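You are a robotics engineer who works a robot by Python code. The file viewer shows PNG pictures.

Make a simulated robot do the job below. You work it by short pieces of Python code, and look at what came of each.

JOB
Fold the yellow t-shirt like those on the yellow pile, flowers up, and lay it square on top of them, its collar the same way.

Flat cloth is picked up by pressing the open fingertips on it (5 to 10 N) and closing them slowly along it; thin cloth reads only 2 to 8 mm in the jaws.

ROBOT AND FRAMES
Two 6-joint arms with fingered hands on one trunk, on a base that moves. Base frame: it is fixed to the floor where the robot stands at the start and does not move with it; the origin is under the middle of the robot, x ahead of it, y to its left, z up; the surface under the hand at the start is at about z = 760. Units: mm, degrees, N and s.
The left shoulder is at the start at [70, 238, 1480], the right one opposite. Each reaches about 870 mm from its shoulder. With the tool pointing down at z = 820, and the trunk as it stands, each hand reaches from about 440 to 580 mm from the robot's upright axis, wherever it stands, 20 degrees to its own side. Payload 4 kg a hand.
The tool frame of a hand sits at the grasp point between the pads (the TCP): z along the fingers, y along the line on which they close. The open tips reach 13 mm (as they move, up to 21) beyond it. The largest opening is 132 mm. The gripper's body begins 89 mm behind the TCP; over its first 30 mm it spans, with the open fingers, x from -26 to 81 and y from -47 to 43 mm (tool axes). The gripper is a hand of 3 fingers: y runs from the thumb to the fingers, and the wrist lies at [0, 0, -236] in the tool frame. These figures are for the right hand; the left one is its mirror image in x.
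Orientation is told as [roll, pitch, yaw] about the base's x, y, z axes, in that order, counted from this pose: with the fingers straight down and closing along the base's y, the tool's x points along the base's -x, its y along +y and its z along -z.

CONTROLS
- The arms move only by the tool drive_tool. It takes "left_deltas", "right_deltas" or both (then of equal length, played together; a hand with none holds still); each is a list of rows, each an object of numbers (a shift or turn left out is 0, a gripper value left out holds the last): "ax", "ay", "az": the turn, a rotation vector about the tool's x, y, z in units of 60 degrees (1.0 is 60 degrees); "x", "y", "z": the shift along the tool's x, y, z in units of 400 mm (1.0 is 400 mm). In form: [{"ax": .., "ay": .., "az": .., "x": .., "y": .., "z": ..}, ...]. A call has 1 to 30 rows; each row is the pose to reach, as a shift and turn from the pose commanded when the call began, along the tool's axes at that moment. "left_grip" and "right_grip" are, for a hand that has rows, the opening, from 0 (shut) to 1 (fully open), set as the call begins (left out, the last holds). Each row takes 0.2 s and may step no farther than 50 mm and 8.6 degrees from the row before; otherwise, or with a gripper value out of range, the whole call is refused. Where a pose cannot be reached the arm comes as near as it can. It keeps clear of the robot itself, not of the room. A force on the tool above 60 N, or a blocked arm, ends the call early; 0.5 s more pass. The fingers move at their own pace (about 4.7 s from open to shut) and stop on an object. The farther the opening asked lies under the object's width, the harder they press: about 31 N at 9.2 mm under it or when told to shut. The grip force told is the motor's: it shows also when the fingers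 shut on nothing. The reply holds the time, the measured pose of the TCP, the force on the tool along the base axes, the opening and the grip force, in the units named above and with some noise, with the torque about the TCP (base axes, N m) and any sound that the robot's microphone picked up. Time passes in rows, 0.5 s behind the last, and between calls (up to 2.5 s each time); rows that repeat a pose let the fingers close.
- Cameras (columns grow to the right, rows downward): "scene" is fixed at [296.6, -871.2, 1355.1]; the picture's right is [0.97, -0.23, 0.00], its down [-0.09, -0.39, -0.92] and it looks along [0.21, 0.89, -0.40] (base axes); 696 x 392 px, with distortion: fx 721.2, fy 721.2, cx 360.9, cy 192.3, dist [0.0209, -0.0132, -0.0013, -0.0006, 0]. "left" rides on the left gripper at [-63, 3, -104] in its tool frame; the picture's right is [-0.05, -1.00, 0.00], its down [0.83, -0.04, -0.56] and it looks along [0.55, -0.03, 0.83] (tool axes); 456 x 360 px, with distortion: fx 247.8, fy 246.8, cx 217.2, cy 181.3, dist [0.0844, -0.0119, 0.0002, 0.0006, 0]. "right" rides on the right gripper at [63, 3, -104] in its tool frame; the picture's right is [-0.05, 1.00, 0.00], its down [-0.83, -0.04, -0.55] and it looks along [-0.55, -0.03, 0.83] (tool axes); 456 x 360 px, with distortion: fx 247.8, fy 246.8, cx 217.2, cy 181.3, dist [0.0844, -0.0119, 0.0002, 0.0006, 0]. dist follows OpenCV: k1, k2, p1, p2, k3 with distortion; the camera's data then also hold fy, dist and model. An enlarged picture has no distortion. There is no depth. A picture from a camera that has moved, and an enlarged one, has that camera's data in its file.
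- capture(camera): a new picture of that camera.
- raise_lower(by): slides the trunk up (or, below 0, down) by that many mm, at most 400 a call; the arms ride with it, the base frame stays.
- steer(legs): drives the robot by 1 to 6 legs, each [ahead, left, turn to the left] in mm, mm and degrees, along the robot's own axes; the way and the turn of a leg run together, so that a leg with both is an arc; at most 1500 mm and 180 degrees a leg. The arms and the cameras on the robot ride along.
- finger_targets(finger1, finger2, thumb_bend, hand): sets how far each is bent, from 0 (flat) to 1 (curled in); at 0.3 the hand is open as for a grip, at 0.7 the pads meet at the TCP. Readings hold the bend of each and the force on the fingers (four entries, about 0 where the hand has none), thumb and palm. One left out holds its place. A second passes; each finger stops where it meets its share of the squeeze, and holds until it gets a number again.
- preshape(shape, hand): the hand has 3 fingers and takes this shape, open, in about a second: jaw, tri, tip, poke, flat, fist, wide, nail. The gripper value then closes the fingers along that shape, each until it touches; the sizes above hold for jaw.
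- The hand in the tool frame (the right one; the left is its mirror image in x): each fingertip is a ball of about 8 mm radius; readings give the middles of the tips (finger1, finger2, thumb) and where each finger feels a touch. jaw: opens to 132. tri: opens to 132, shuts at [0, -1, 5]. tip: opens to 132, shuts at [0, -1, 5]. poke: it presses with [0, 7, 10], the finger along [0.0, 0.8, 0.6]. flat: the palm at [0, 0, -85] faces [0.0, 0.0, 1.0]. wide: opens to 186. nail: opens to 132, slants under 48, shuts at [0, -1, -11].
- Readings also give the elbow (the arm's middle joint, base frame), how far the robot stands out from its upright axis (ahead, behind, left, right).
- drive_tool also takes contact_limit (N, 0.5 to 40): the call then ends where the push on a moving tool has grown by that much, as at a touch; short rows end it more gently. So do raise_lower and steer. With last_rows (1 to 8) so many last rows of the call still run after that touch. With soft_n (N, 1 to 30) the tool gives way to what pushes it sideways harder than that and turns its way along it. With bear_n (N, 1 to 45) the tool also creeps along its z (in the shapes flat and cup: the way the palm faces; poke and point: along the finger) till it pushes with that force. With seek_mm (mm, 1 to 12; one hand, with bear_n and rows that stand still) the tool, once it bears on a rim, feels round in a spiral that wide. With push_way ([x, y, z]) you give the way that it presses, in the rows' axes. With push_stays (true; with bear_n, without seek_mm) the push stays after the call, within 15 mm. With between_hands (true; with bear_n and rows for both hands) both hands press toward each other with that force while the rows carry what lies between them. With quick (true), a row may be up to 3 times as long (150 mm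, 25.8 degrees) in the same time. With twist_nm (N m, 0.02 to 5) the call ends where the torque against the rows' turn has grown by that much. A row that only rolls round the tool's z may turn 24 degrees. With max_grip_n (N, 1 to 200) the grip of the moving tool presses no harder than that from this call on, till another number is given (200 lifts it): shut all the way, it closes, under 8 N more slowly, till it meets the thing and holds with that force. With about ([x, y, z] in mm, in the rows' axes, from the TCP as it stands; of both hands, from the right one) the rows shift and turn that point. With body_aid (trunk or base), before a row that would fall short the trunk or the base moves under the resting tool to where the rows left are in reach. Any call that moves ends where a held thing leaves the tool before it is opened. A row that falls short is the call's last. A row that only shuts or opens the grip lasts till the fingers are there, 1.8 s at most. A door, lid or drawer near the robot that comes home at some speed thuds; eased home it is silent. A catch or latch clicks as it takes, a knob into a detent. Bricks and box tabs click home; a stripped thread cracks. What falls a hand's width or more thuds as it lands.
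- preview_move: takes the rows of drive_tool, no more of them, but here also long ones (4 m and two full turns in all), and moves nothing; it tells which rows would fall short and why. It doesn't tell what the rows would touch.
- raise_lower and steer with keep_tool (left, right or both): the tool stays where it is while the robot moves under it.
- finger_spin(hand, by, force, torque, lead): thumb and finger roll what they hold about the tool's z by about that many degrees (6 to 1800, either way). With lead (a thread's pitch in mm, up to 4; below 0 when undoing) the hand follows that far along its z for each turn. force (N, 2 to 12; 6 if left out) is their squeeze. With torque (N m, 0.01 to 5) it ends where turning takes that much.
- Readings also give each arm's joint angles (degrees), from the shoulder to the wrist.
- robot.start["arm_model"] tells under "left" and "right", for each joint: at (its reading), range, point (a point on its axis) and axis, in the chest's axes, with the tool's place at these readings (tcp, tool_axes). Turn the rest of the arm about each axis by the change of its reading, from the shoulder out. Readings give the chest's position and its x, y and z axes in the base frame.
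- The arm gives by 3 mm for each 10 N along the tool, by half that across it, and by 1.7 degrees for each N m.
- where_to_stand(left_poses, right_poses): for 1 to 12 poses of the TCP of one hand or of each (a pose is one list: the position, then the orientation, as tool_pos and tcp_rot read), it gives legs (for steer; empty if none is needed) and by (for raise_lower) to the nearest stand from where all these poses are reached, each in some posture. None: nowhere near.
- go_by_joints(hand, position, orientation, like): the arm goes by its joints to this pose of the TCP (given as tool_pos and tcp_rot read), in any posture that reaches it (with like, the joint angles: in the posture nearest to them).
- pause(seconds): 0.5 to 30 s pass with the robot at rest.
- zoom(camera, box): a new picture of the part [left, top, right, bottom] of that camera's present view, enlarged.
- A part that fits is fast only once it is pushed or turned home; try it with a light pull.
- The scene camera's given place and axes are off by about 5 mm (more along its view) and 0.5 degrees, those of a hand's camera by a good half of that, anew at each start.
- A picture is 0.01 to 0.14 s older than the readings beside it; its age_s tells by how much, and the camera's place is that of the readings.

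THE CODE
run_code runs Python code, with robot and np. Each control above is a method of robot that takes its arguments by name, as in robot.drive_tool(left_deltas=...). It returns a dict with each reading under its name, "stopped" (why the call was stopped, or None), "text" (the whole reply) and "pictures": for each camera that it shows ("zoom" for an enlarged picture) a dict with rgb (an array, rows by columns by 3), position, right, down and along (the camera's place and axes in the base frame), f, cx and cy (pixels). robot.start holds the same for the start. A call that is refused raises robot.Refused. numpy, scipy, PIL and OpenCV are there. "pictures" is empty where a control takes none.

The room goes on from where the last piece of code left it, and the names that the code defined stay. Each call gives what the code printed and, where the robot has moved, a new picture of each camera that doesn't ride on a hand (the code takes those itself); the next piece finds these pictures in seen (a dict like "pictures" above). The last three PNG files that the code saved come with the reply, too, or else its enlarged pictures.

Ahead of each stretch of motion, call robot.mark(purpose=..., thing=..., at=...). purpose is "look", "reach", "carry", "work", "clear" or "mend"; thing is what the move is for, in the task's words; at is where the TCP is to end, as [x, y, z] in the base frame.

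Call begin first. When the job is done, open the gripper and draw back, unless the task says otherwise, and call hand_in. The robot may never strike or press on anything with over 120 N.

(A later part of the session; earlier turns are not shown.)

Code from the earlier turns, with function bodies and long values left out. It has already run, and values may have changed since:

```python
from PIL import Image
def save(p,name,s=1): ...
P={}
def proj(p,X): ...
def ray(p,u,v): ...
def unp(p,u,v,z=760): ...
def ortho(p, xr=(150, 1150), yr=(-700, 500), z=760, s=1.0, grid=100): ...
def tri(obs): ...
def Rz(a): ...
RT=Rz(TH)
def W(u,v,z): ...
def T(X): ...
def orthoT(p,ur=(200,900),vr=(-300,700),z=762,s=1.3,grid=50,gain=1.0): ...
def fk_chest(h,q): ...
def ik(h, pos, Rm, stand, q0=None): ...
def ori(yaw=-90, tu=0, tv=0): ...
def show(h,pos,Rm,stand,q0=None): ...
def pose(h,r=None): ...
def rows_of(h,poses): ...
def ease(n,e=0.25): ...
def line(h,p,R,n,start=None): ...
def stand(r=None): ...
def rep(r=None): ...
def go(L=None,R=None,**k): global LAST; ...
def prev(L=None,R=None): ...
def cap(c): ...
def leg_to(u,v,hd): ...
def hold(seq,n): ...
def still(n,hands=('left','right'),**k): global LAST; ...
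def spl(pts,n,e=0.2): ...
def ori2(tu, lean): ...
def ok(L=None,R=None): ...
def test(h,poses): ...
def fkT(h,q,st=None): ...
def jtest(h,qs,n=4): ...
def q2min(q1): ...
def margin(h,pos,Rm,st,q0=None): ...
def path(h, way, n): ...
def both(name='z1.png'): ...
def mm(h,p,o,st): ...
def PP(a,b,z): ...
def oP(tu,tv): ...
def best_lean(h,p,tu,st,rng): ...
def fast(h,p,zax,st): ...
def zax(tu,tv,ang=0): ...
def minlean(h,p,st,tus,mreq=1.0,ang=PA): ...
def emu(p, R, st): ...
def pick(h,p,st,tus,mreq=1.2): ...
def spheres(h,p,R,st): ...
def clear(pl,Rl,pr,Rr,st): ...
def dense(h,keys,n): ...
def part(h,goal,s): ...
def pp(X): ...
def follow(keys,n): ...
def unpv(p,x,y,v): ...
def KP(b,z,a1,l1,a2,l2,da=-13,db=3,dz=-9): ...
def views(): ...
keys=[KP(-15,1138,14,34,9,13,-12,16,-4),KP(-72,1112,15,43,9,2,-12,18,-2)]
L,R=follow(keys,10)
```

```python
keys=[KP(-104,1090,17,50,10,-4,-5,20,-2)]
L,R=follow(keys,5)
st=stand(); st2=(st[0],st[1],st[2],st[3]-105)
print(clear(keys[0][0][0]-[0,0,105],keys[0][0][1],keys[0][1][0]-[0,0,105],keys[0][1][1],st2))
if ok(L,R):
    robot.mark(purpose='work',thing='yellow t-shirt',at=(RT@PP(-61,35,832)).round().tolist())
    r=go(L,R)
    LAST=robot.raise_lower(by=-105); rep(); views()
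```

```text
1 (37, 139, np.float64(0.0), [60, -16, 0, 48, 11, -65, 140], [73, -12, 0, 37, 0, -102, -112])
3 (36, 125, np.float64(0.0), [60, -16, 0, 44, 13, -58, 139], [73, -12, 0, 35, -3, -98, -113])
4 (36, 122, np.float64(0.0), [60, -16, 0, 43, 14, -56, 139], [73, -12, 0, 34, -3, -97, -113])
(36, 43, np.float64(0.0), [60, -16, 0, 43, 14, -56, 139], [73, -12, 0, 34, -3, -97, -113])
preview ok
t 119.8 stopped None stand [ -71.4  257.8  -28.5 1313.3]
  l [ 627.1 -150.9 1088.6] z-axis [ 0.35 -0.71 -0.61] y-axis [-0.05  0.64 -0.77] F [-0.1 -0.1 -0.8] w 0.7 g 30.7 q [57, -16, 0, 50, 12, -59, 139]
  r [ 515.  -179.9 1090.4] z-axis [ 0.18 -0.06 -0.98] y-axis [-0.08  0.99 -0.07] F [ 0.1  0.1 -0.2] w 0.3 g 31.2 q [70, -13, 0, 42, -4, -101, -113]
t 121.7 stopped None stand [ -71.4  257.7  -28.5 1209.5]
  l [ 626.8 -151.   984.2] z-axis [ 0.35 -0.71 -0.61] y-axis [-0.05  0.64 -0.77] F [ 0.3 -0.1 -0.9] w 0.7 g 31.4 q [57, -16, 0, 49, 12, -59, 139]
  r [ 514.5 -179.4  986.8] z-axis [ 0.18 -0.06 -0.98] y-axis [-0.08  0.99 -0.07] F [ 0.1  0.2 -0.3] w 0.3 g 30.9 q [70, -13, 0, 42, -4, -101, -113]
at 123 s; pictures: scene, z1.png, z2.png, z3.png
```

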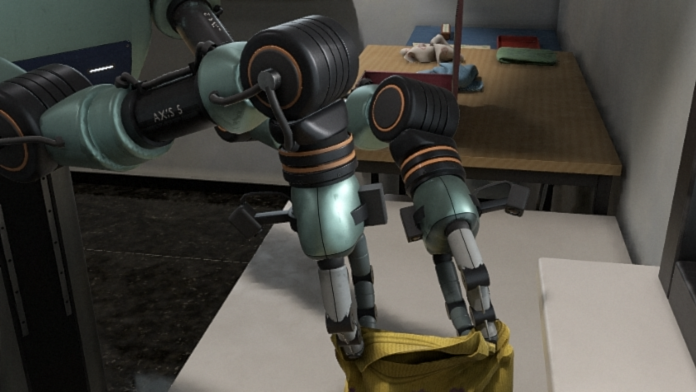

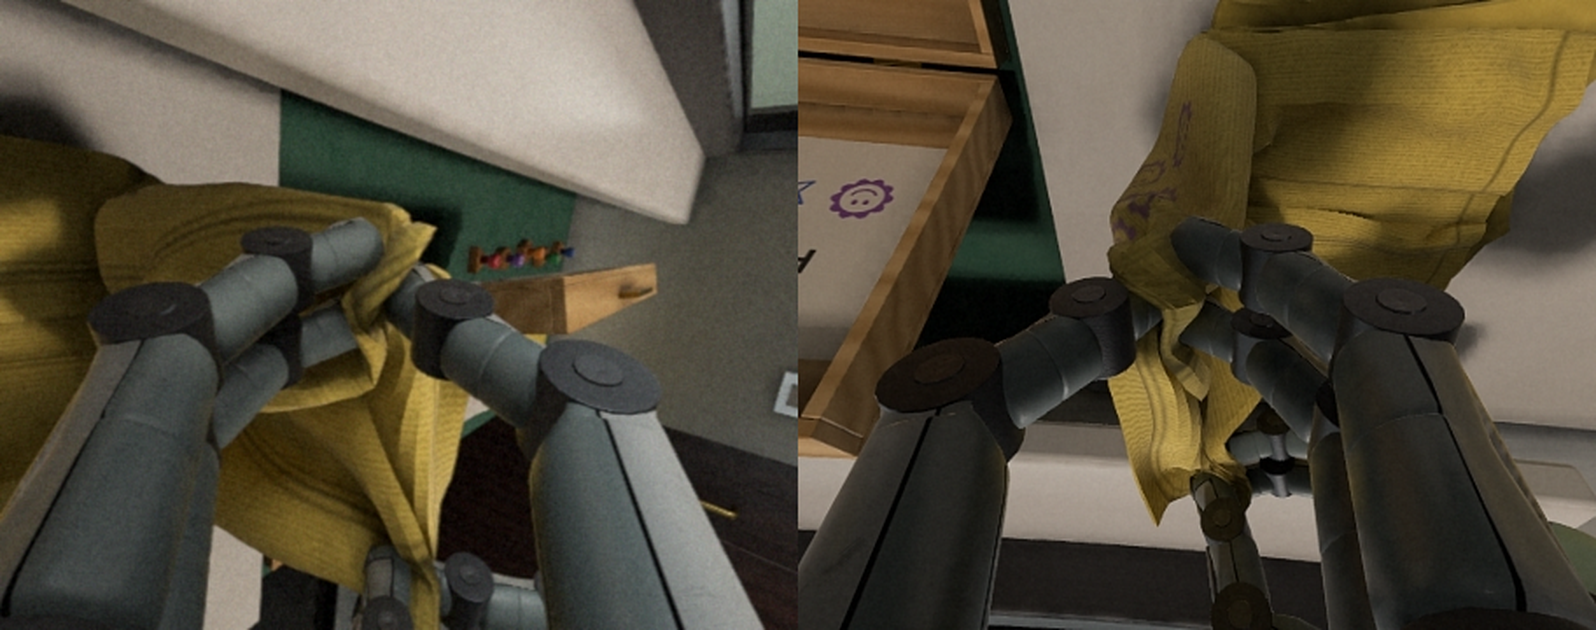

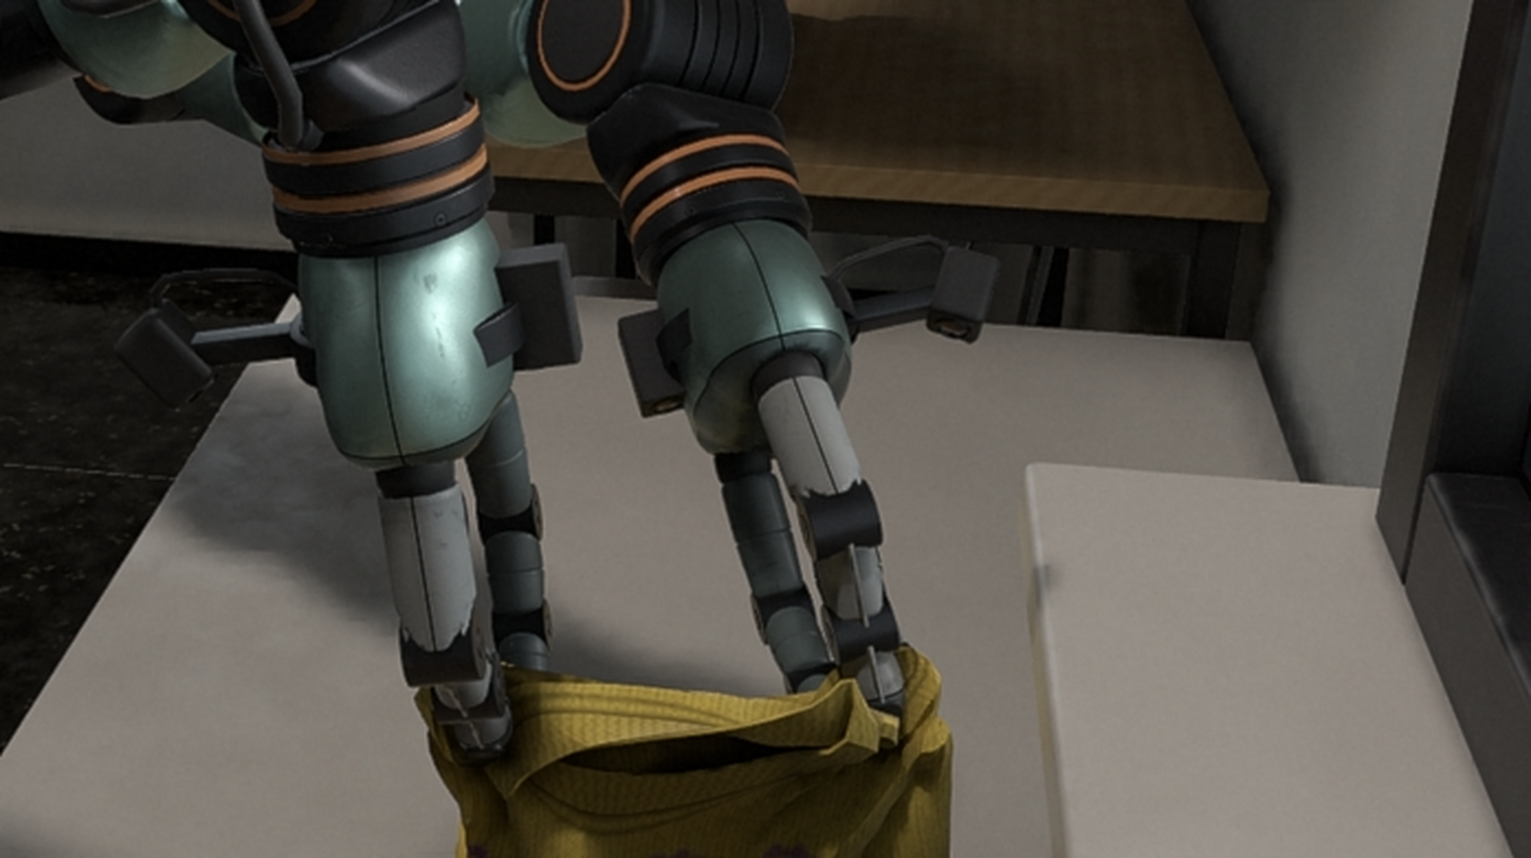

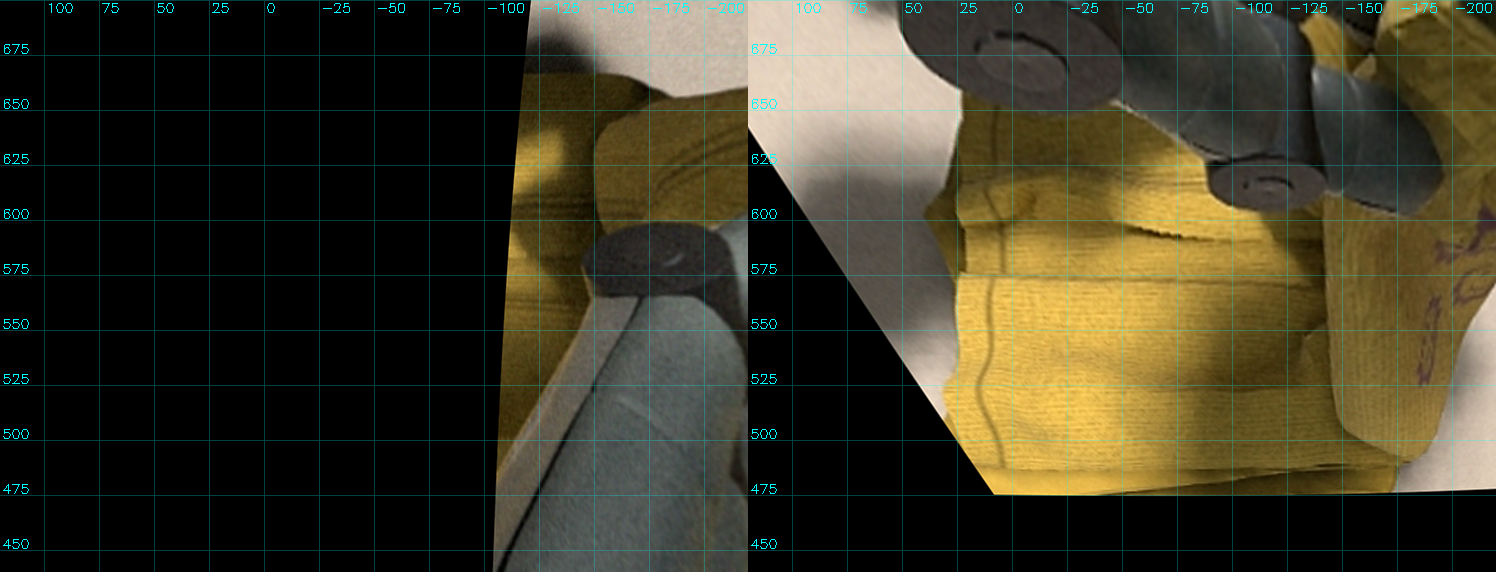

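```python
keys=[KP(-65,945,20,43,12,5,-4,14,0),KP(0,868,22,29,15,19,-3,8,0)]
L,R=follow(keys,13)
def views2(zz=810):
    both()
    z=robot.zoom(camera='scene',box=[300,240,560,392]); save(z['pictures']['zoom'],'z2.png',2)
    a=orthoT(P['left'],ur=(440,700),vr=(-220,120),z=zz,s=2.2,gain=1.3,grid=25); b=orthoT(P['right'],ur=(440,700),vr=(-220,120),z=zz,s=2.2,gain=1.5,grid=25)
    Image.fromarray(np.hstack([a,b])).save('z3.png')
if ok(L,R):
    r=go(L,R); views2(805)
```

```text
4 (28, 38, np.float64(0.0), [54, -16, 0, 50, 5, -61, 140], [67, -12, 0, 40, 4, -97, -111])
8 (24, 43, np.float64(0.0), [50, -16, 0, 52, -1, -64, 139], [60, -12, 0, 42, 11, -95, -109])
12 (21, 30, np.float64(0.0), [48, -16, 0, 52, -6, -66, 138], [57, -13, 0, 41, 16, -92, -109])
preview ok
t 125.7 stopped None stand [ -71.4  257.7  -28.5 1209.5]
  l [621.7 -59.  866.4] z-axis [ 0.41 -0.42 -0.81] y-axis [-0.07  0.87 -0.48] F [-0.1 -0.2 -0.2] w 0.7 g 31.6 q [46, -16, 0, 57, -6, -68, 138]
  r [509.4 -76.2 866.7] z-axis [ 0.23  0.34 -0.91] y-axis [-0.08  0.94  0.33] F [ 0.  -0.1 -0.1] w 0.3 g 30.0 q [54, -13, 0, 46, 16, -94, -108]
at 126 s; pictures: scene, z1.png, z2.png, z3.png
```

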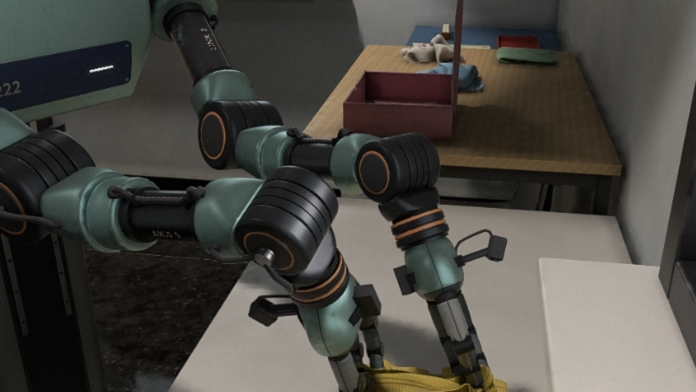

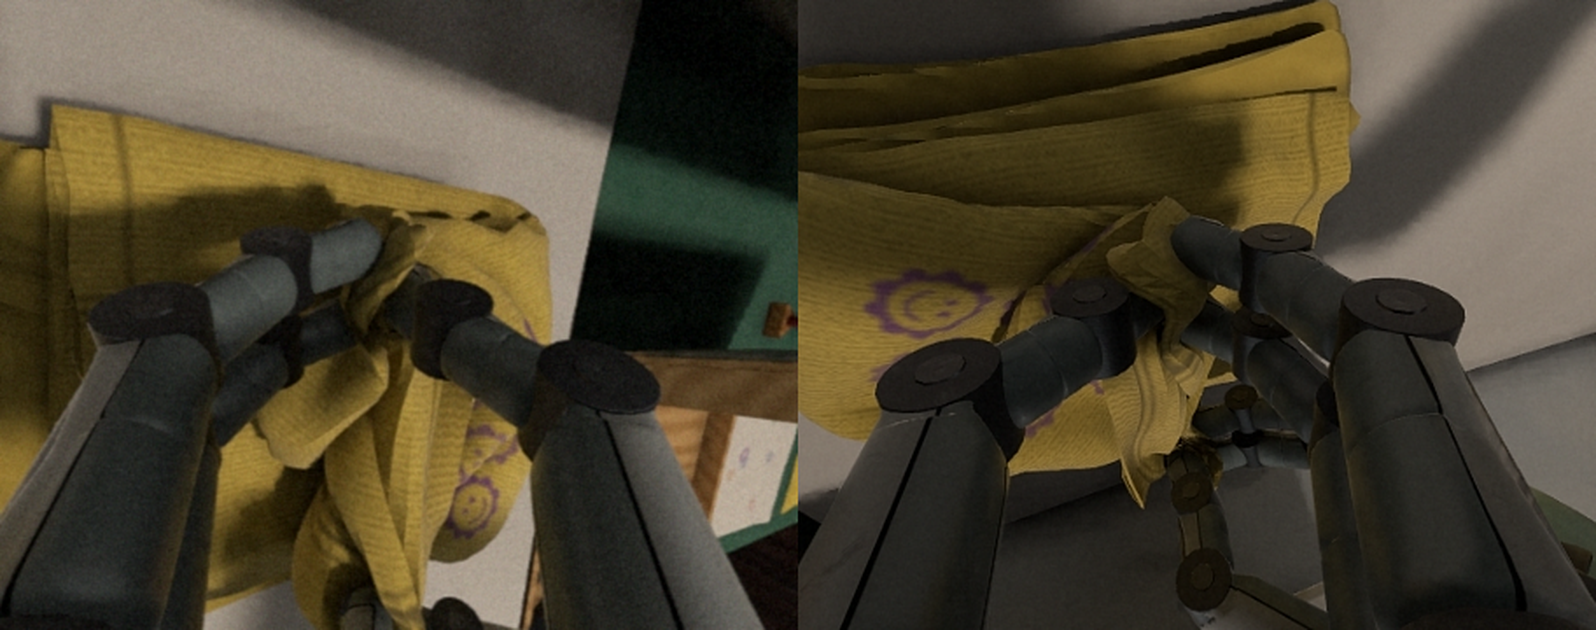

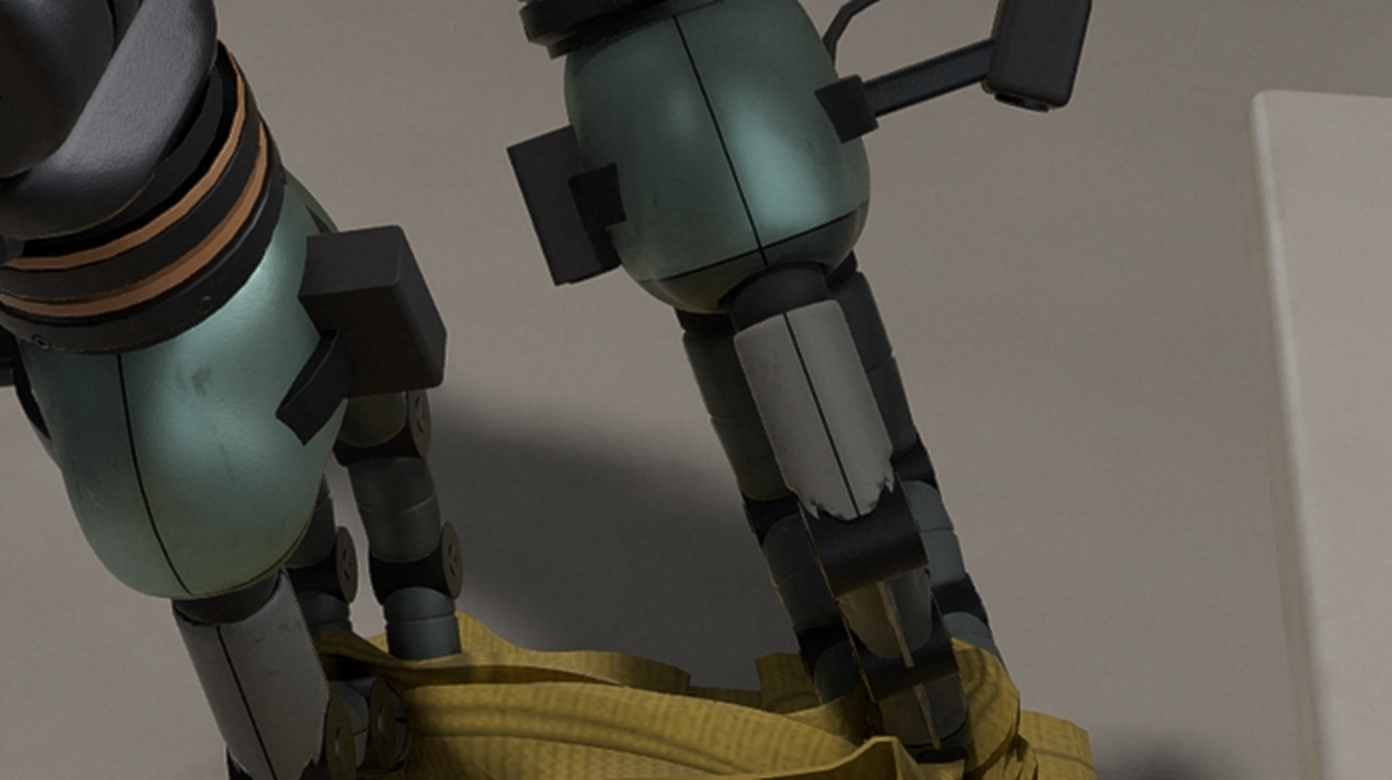

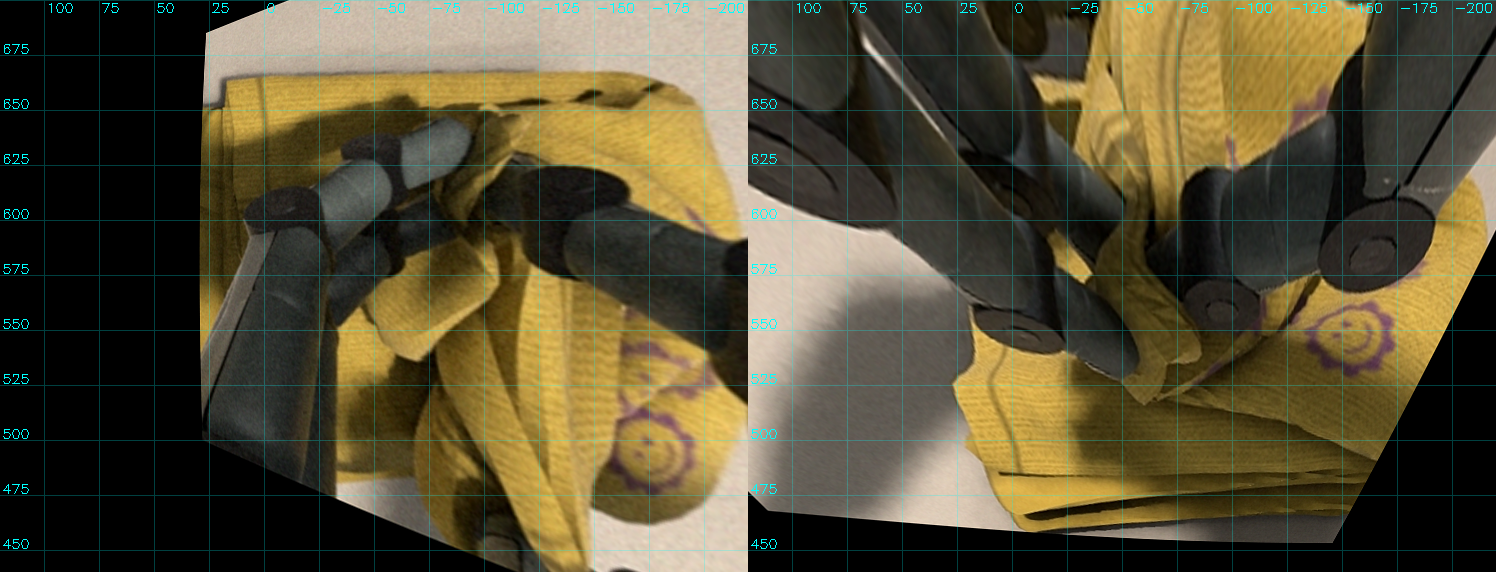

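```python
keys=[KP(22,846,22,24,16,24,-2,7,0),KP(38,833,22,20,16,27,-2,6,0)]
L,R=follow(keys,6)
if ok(L,R):
    r=go(L,R); views2(812)
```

```text
2 (21, 23, np.float64(0.0), [47, -15, 0, 51, -8, -67, 137], [55, -13, 0, 39, 20, -89, -109])
4 (20, 22, np.float64(0.0), [47, -15, 0, 51, -11, -69, 137], [55, -13, 0, 37, 23, -87, -109])
5 (20, 22, np.float64(0.0), [47, -15, 0, 51, -11, -69, 137], [55, -13, 0, 37, 23, -87, -109])
preview ok
t 128.6 stopped None stand [ -71.4  257.7  -28.5 1209.5]
  l [619.3 -24.2 833.6] z-axis [ 0.4  -0.29 -0.87] y-axis [-0.07  0.94 -0.34] F [-0.5 -0.   0.7] w 0.7 g 31.1 q [44, -16, 0, 56, -12, -71, 136]
  r [506.8 -40.  833.2] z-axis [ 0.24  0.45 -0.86] y-axis [-0.07  0.89  0.45] F [ 0.6 -1.4  1.7] w 0.3 g 31.4 q [51, -14, 0, 43, 22, -90, -108]
at 129 s; pictures: scene, z1.png, z2.png, z3.png
```

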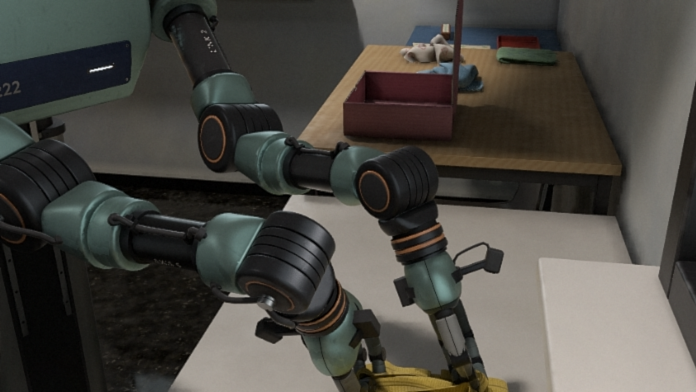

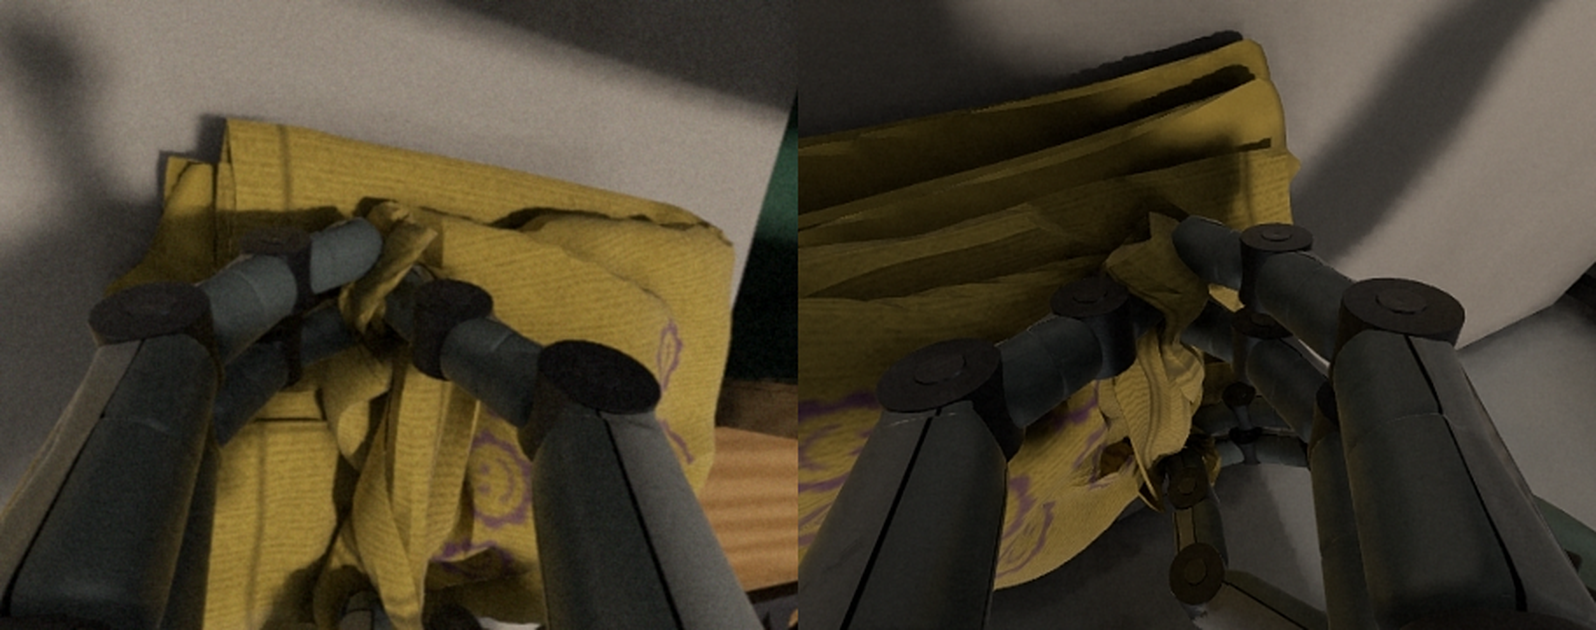

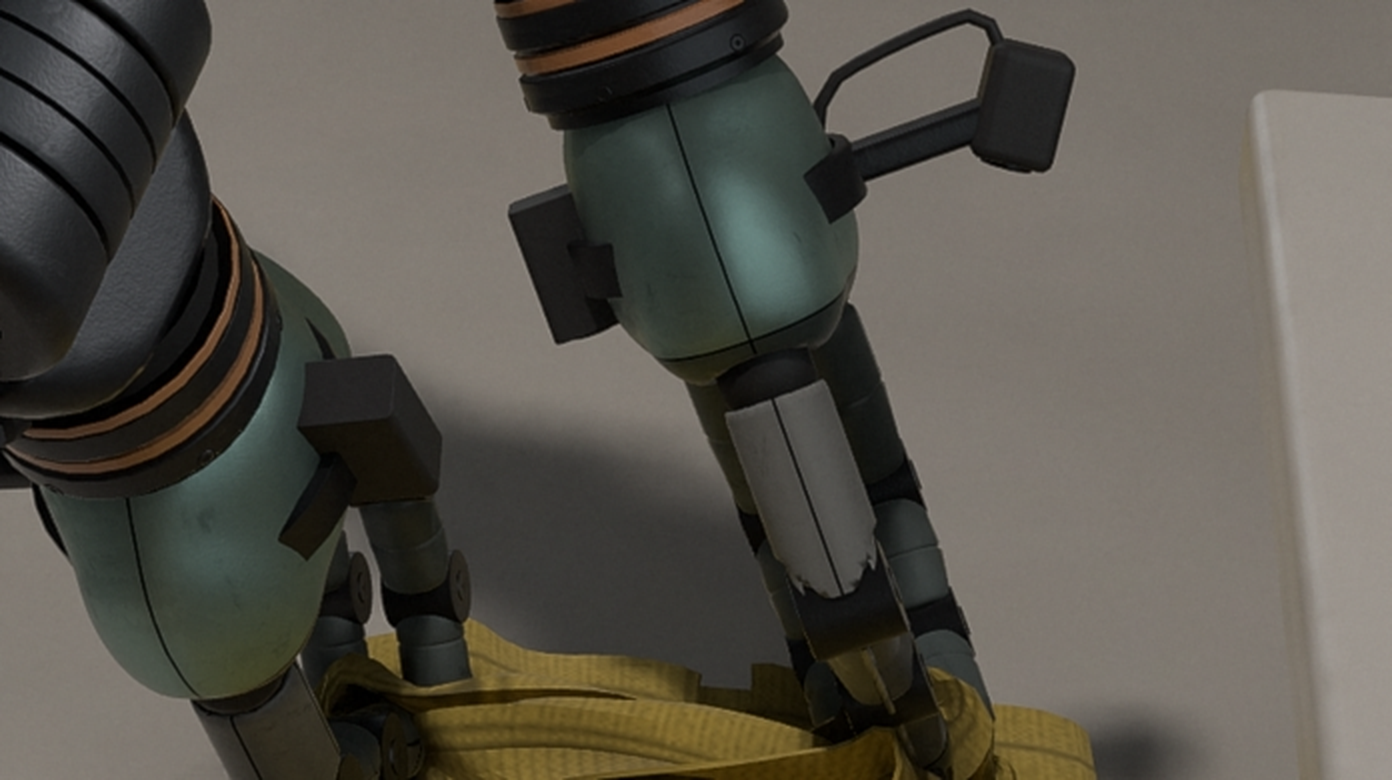

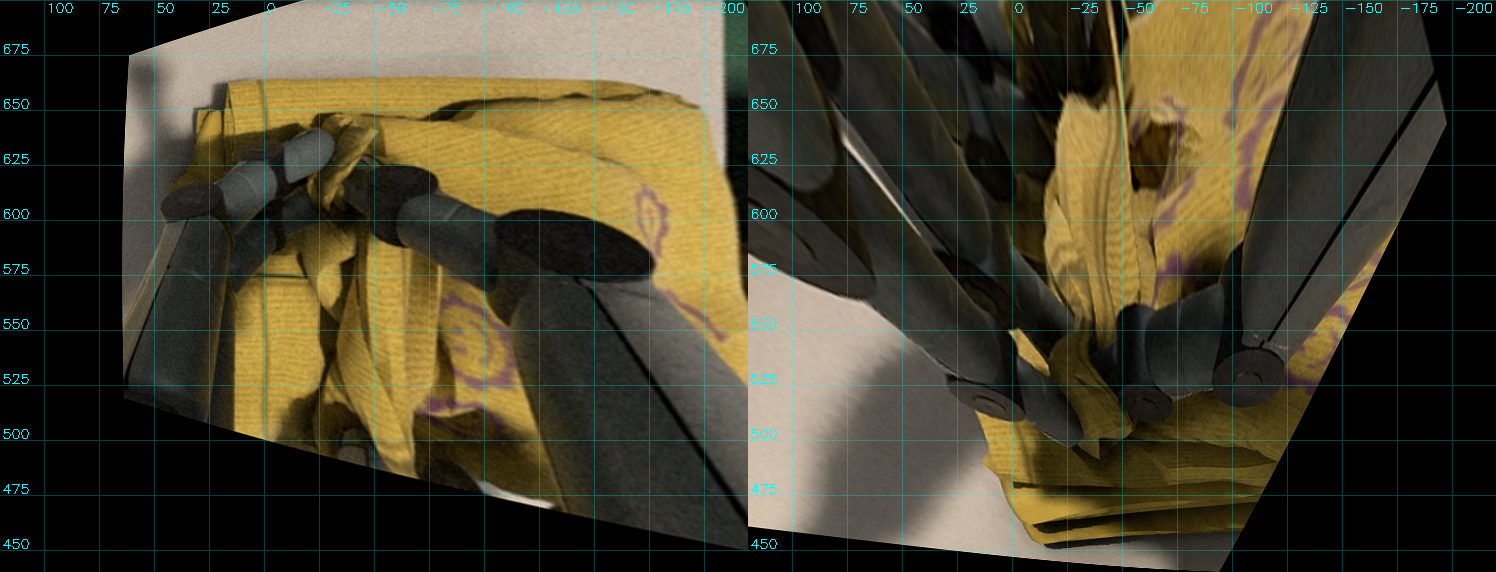

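```python
L=[];R=[]
for s in (0,0.03,0.1,0.2,0.31,0.43,0.55,0.67,0.79,0.9,0.98):
    k=min(1,len(L)/4)
    L.append((PP(55,44+70*s,833-3*min(1,2*s)),oP(22,-(20-15*min(1,1.5*s)))))
    R.append((PP(-59,38+70*s,834+5*k+1.5*s),oP(16+2*s,27+11*s)))
for s in (0.12,0.35,0.62,0.86,1):
    L.append((PP(55-8*s,114+4*s,830+75*s),oP(22,-(5+8*s))))
    R.append((PP(-59-12*s,107-8*s,841+70*s),oP(18-4*s,38-2*s)))
for i in (4,8,10,12,15): print(i,clear(*L[i],*R[i],stand()))
if ok(L,R):
    robot.mark(purpose='clear',thing='yellow t-shirt',at=(RT@R[-1][0]).round().tolist())
    r=go(L,R,left_grip=0.19,right_grip=0.19); views2(812)
```

```text
4 (15, 23, np.float64(0.0), [48, -15, 0, 50, -16, -74, 136], [52, -14, 0, 41, 25, -89, -107])
8 (14, 24, np.float64(0.0), [47, -15, 0, 52, -22, -80, 133], [49, -15, 0, 44, 29, -89, -105])
10 (15, 25, np.float64(0.0), [45, -14, 0, 56, -21, -82, 132], [48, -16, 0, 45, 30, -89, -104])
12 (18, 38, np.float64(0.0), [43, -14, 0, 64, -19, -86, 130], [48, -16, 0, 49, 29, -94, -102])
15 (26, 59, np.float64(0.0), [42, -14, 0, 74, -15, -92, 129], [51, -17, 0, 53, 28, -102, -99])
preview ok
t 136.6 stopped None stand [ -71.4  257.7  -28.5 1209.5]
  l [607.1  49.7 904.9] z-axis [ 0.39 -0.18 -0.9 ] y-axis [-0.07  0.97 -0.23] F [-0.2  0.  -0.4] w 24.8 g 0.1 q [41, -14, 0, 78, -15, -93, 128]
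  r [490.5  21.2 910.9] z-axis [ 0.2   0.59 -0.78] y-axis [-0.07  0.81  0.59] F [-0.   0.1  0. ] w 26.2 g 0.1 q [49, -18, 0, 57, 28, -104, -98]
at 137 s; pictures: scene, z1.png, z2.png, z3.png
```

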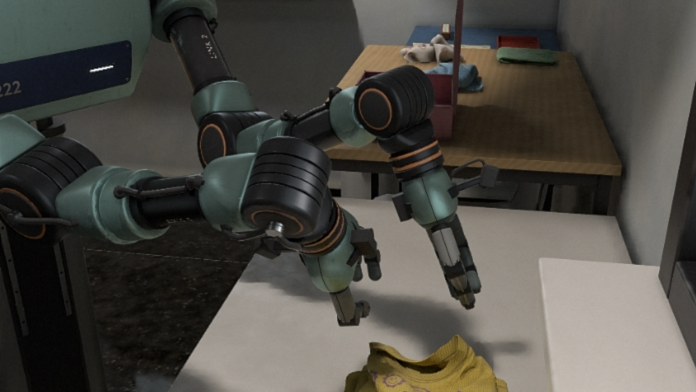

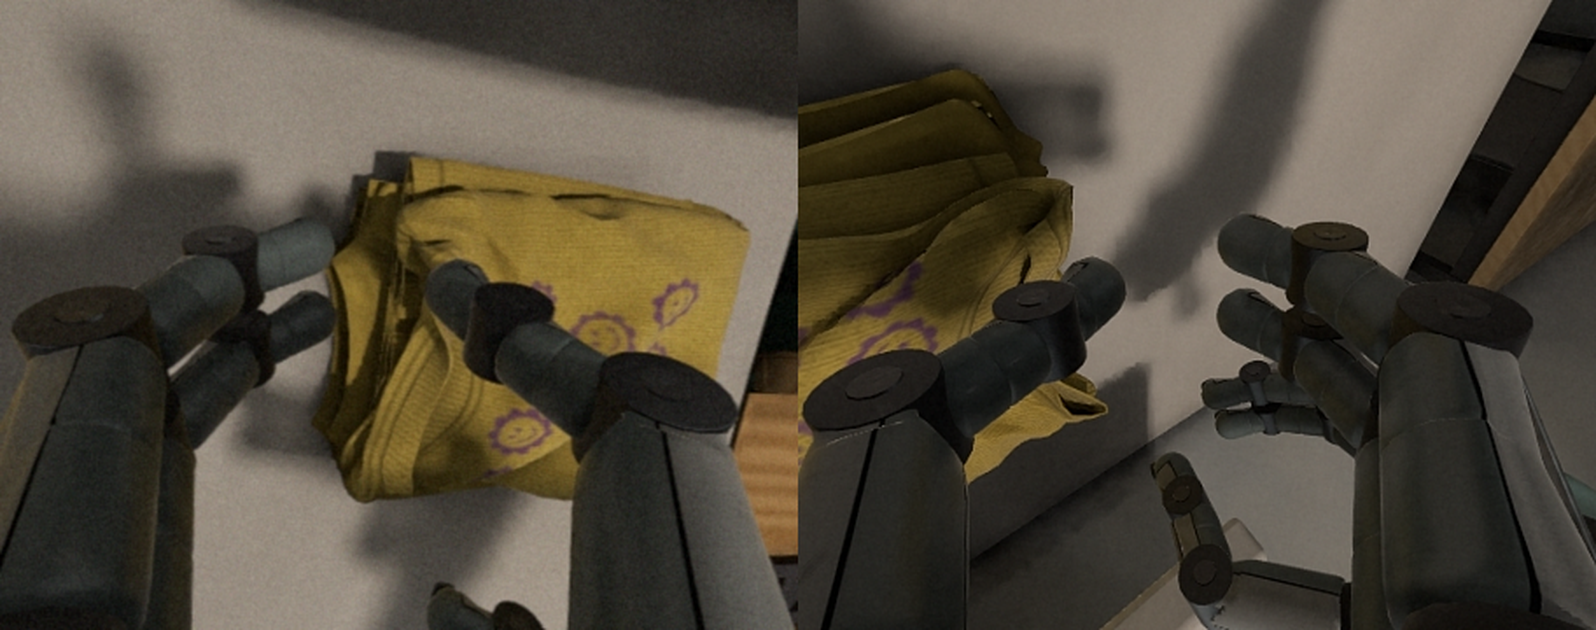

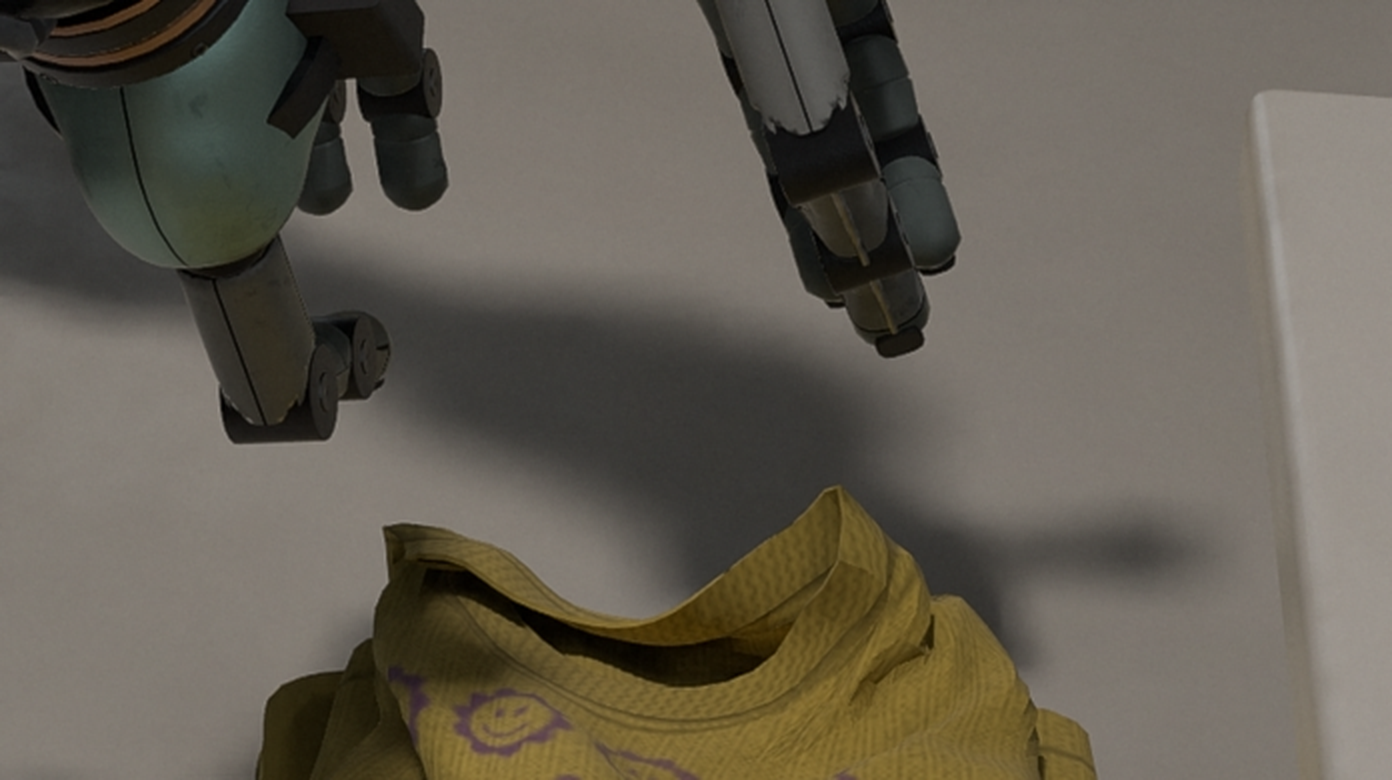

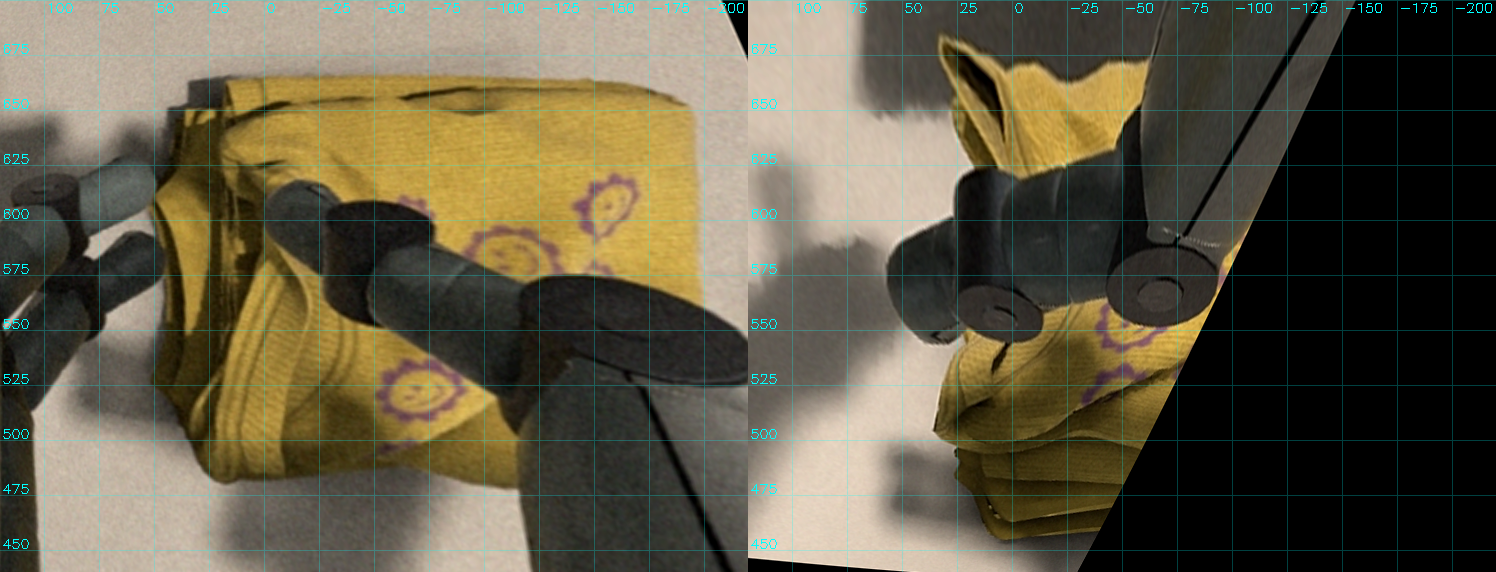

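```python
L=path('left',[(PP(45,105,1010),oP(20,-20))],14)
R=path('right',[(PP(-110,50,945),oP(14,26)),(PP(-150,-20,950),oP(16,6))],14)
for i in (3,7,13): print(i,clear(*L[i],*R[i],stand()))
if ok(L,R):
    robot.mark(purpose='clear',thing='yellow t-shirt',at=(RT@R[-1][0]).round().tolist())
    r=go(L,R,left_grip=1,right_grip=1); cap('left'); cap('right')
    save(P['left'],'z1.png',2.4); save(P['right'],'z2.png',2.4)
    Image.fromarray(orthoT(P['left'],ur=(440,700),vr=(-220,80),z=815,s=3.2,gain=1.2,grid=25)).save('z3.png')
```

```text
3 (52, 56, np.float64(0.0), [44, -13, 0, 76, -13, -94, 129], [49, -16, 0, 63, 24, -109, -98])
7 (101, 58, np.float64(1.2), [47, -13, 0, 78, -10, -98, 130], [47, -15, 0, 74, 16, -115, -102])
13 (166, 77, np.float64(9.1), [51, -13, 0, 79, -7, -102, 131], [42, -16, 0, 85, 0, -115, -113])
right hand would fall short: row 8, 9, 10, 11, 12, 13, 14 (row 8: joint 5 at its end (1 is at the shoulder); short by 11.0 mm and 3.0 degrees; the last pose is in reach with the trunk moved by 250.0 mm; with body_aid the robot looks for a place from which the rows are in reach)
left fingertips at the last pose, as now bent (base frame): [[591.0, -184.0, 1002.0], [568.0, -180.0, 995.0], [567.0, -220.0, 1014.0]]
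right fingertips at the last pose, as now bent (base frame): [[345.0, -234.0, 944.0], [367.0, -241.0, 950.0], [343.0, -277.0, 944.0]]
at 137 s; pictures: scene
```

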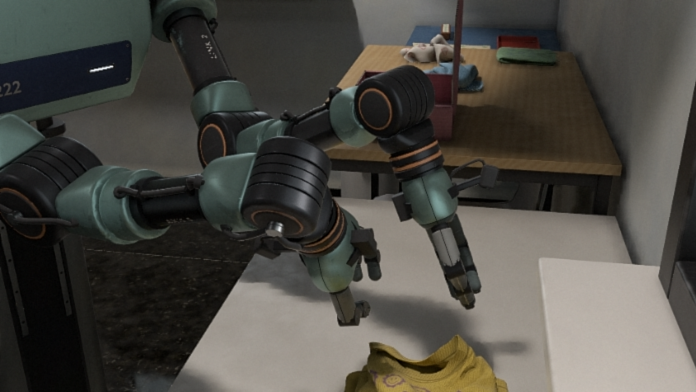

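```python
L=path('left',[(PP(45,105,1010),oP(20,-20))],14)
R=path('right',[(PP(-115,35,915),oP(18,26)),(PP(-170,-55,890),oP(22,4))],14)
for i in (3,7,13): print(i,clear(*L[i],*R[i],stand()))
if ok(L,R):
    robot.mark(purpose='clear',thing='yellow t-shirt',at=(RT@R[-1][0]).round().tolist())
    r=go(L,R,left_grip=1,right_grip=1); cap('left'); cap('right')
    save(P['left'],'z1.png',2.4); save(P['right'],'z2.png',2.4)
    Image.fromarray(orthoT(P['left'],ur=(440,700),vr=(-220,80),z=815,s=3.2,gain=1.2,grid=25)).save('z3.png')
```

```text
3 (71, 56, np.float64(0.0), [44, -13, 0, 76, -13, -94, 129], [46, -15, 0, 66, 25, -107, -100])
7 (142, 58, np.float64(0.0), [47, -13, 0, 78, -10, -98, 130], [40, -12, 0, 80, 17, -110, -105])
13 (227, 77, np.float64(0.0), [51, -13, 0, 79, -7, -102, 131], [32, -9, 0, 91, 7, -106, -116])
preview ok
t 140.0 stopped None stand [ -71.4  257.7  -28.5 1209.5]
  l [ 604.8   35.8 1009.6] z-axis [ 0.36 -0.29 -0.88] y-axis [-0.08  0.94 -0.34] F [ 0.1  0.1 -0.3] w 131.6 g 0.1 q [50, -13, 0, 81, -8, -104, 131]
  r [ 402.8 -141.   889.1] z-axis [ 0.37  0.1  -0.93] y-axis [-0.08  0.99  0.07] F [0. 0. 0.] w 131.6 g 0.0 q [31, -9, 0, 94, 6, -108, -116]
at 140 s; pictures: scene, z1.png, z2.png, z3.png
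```

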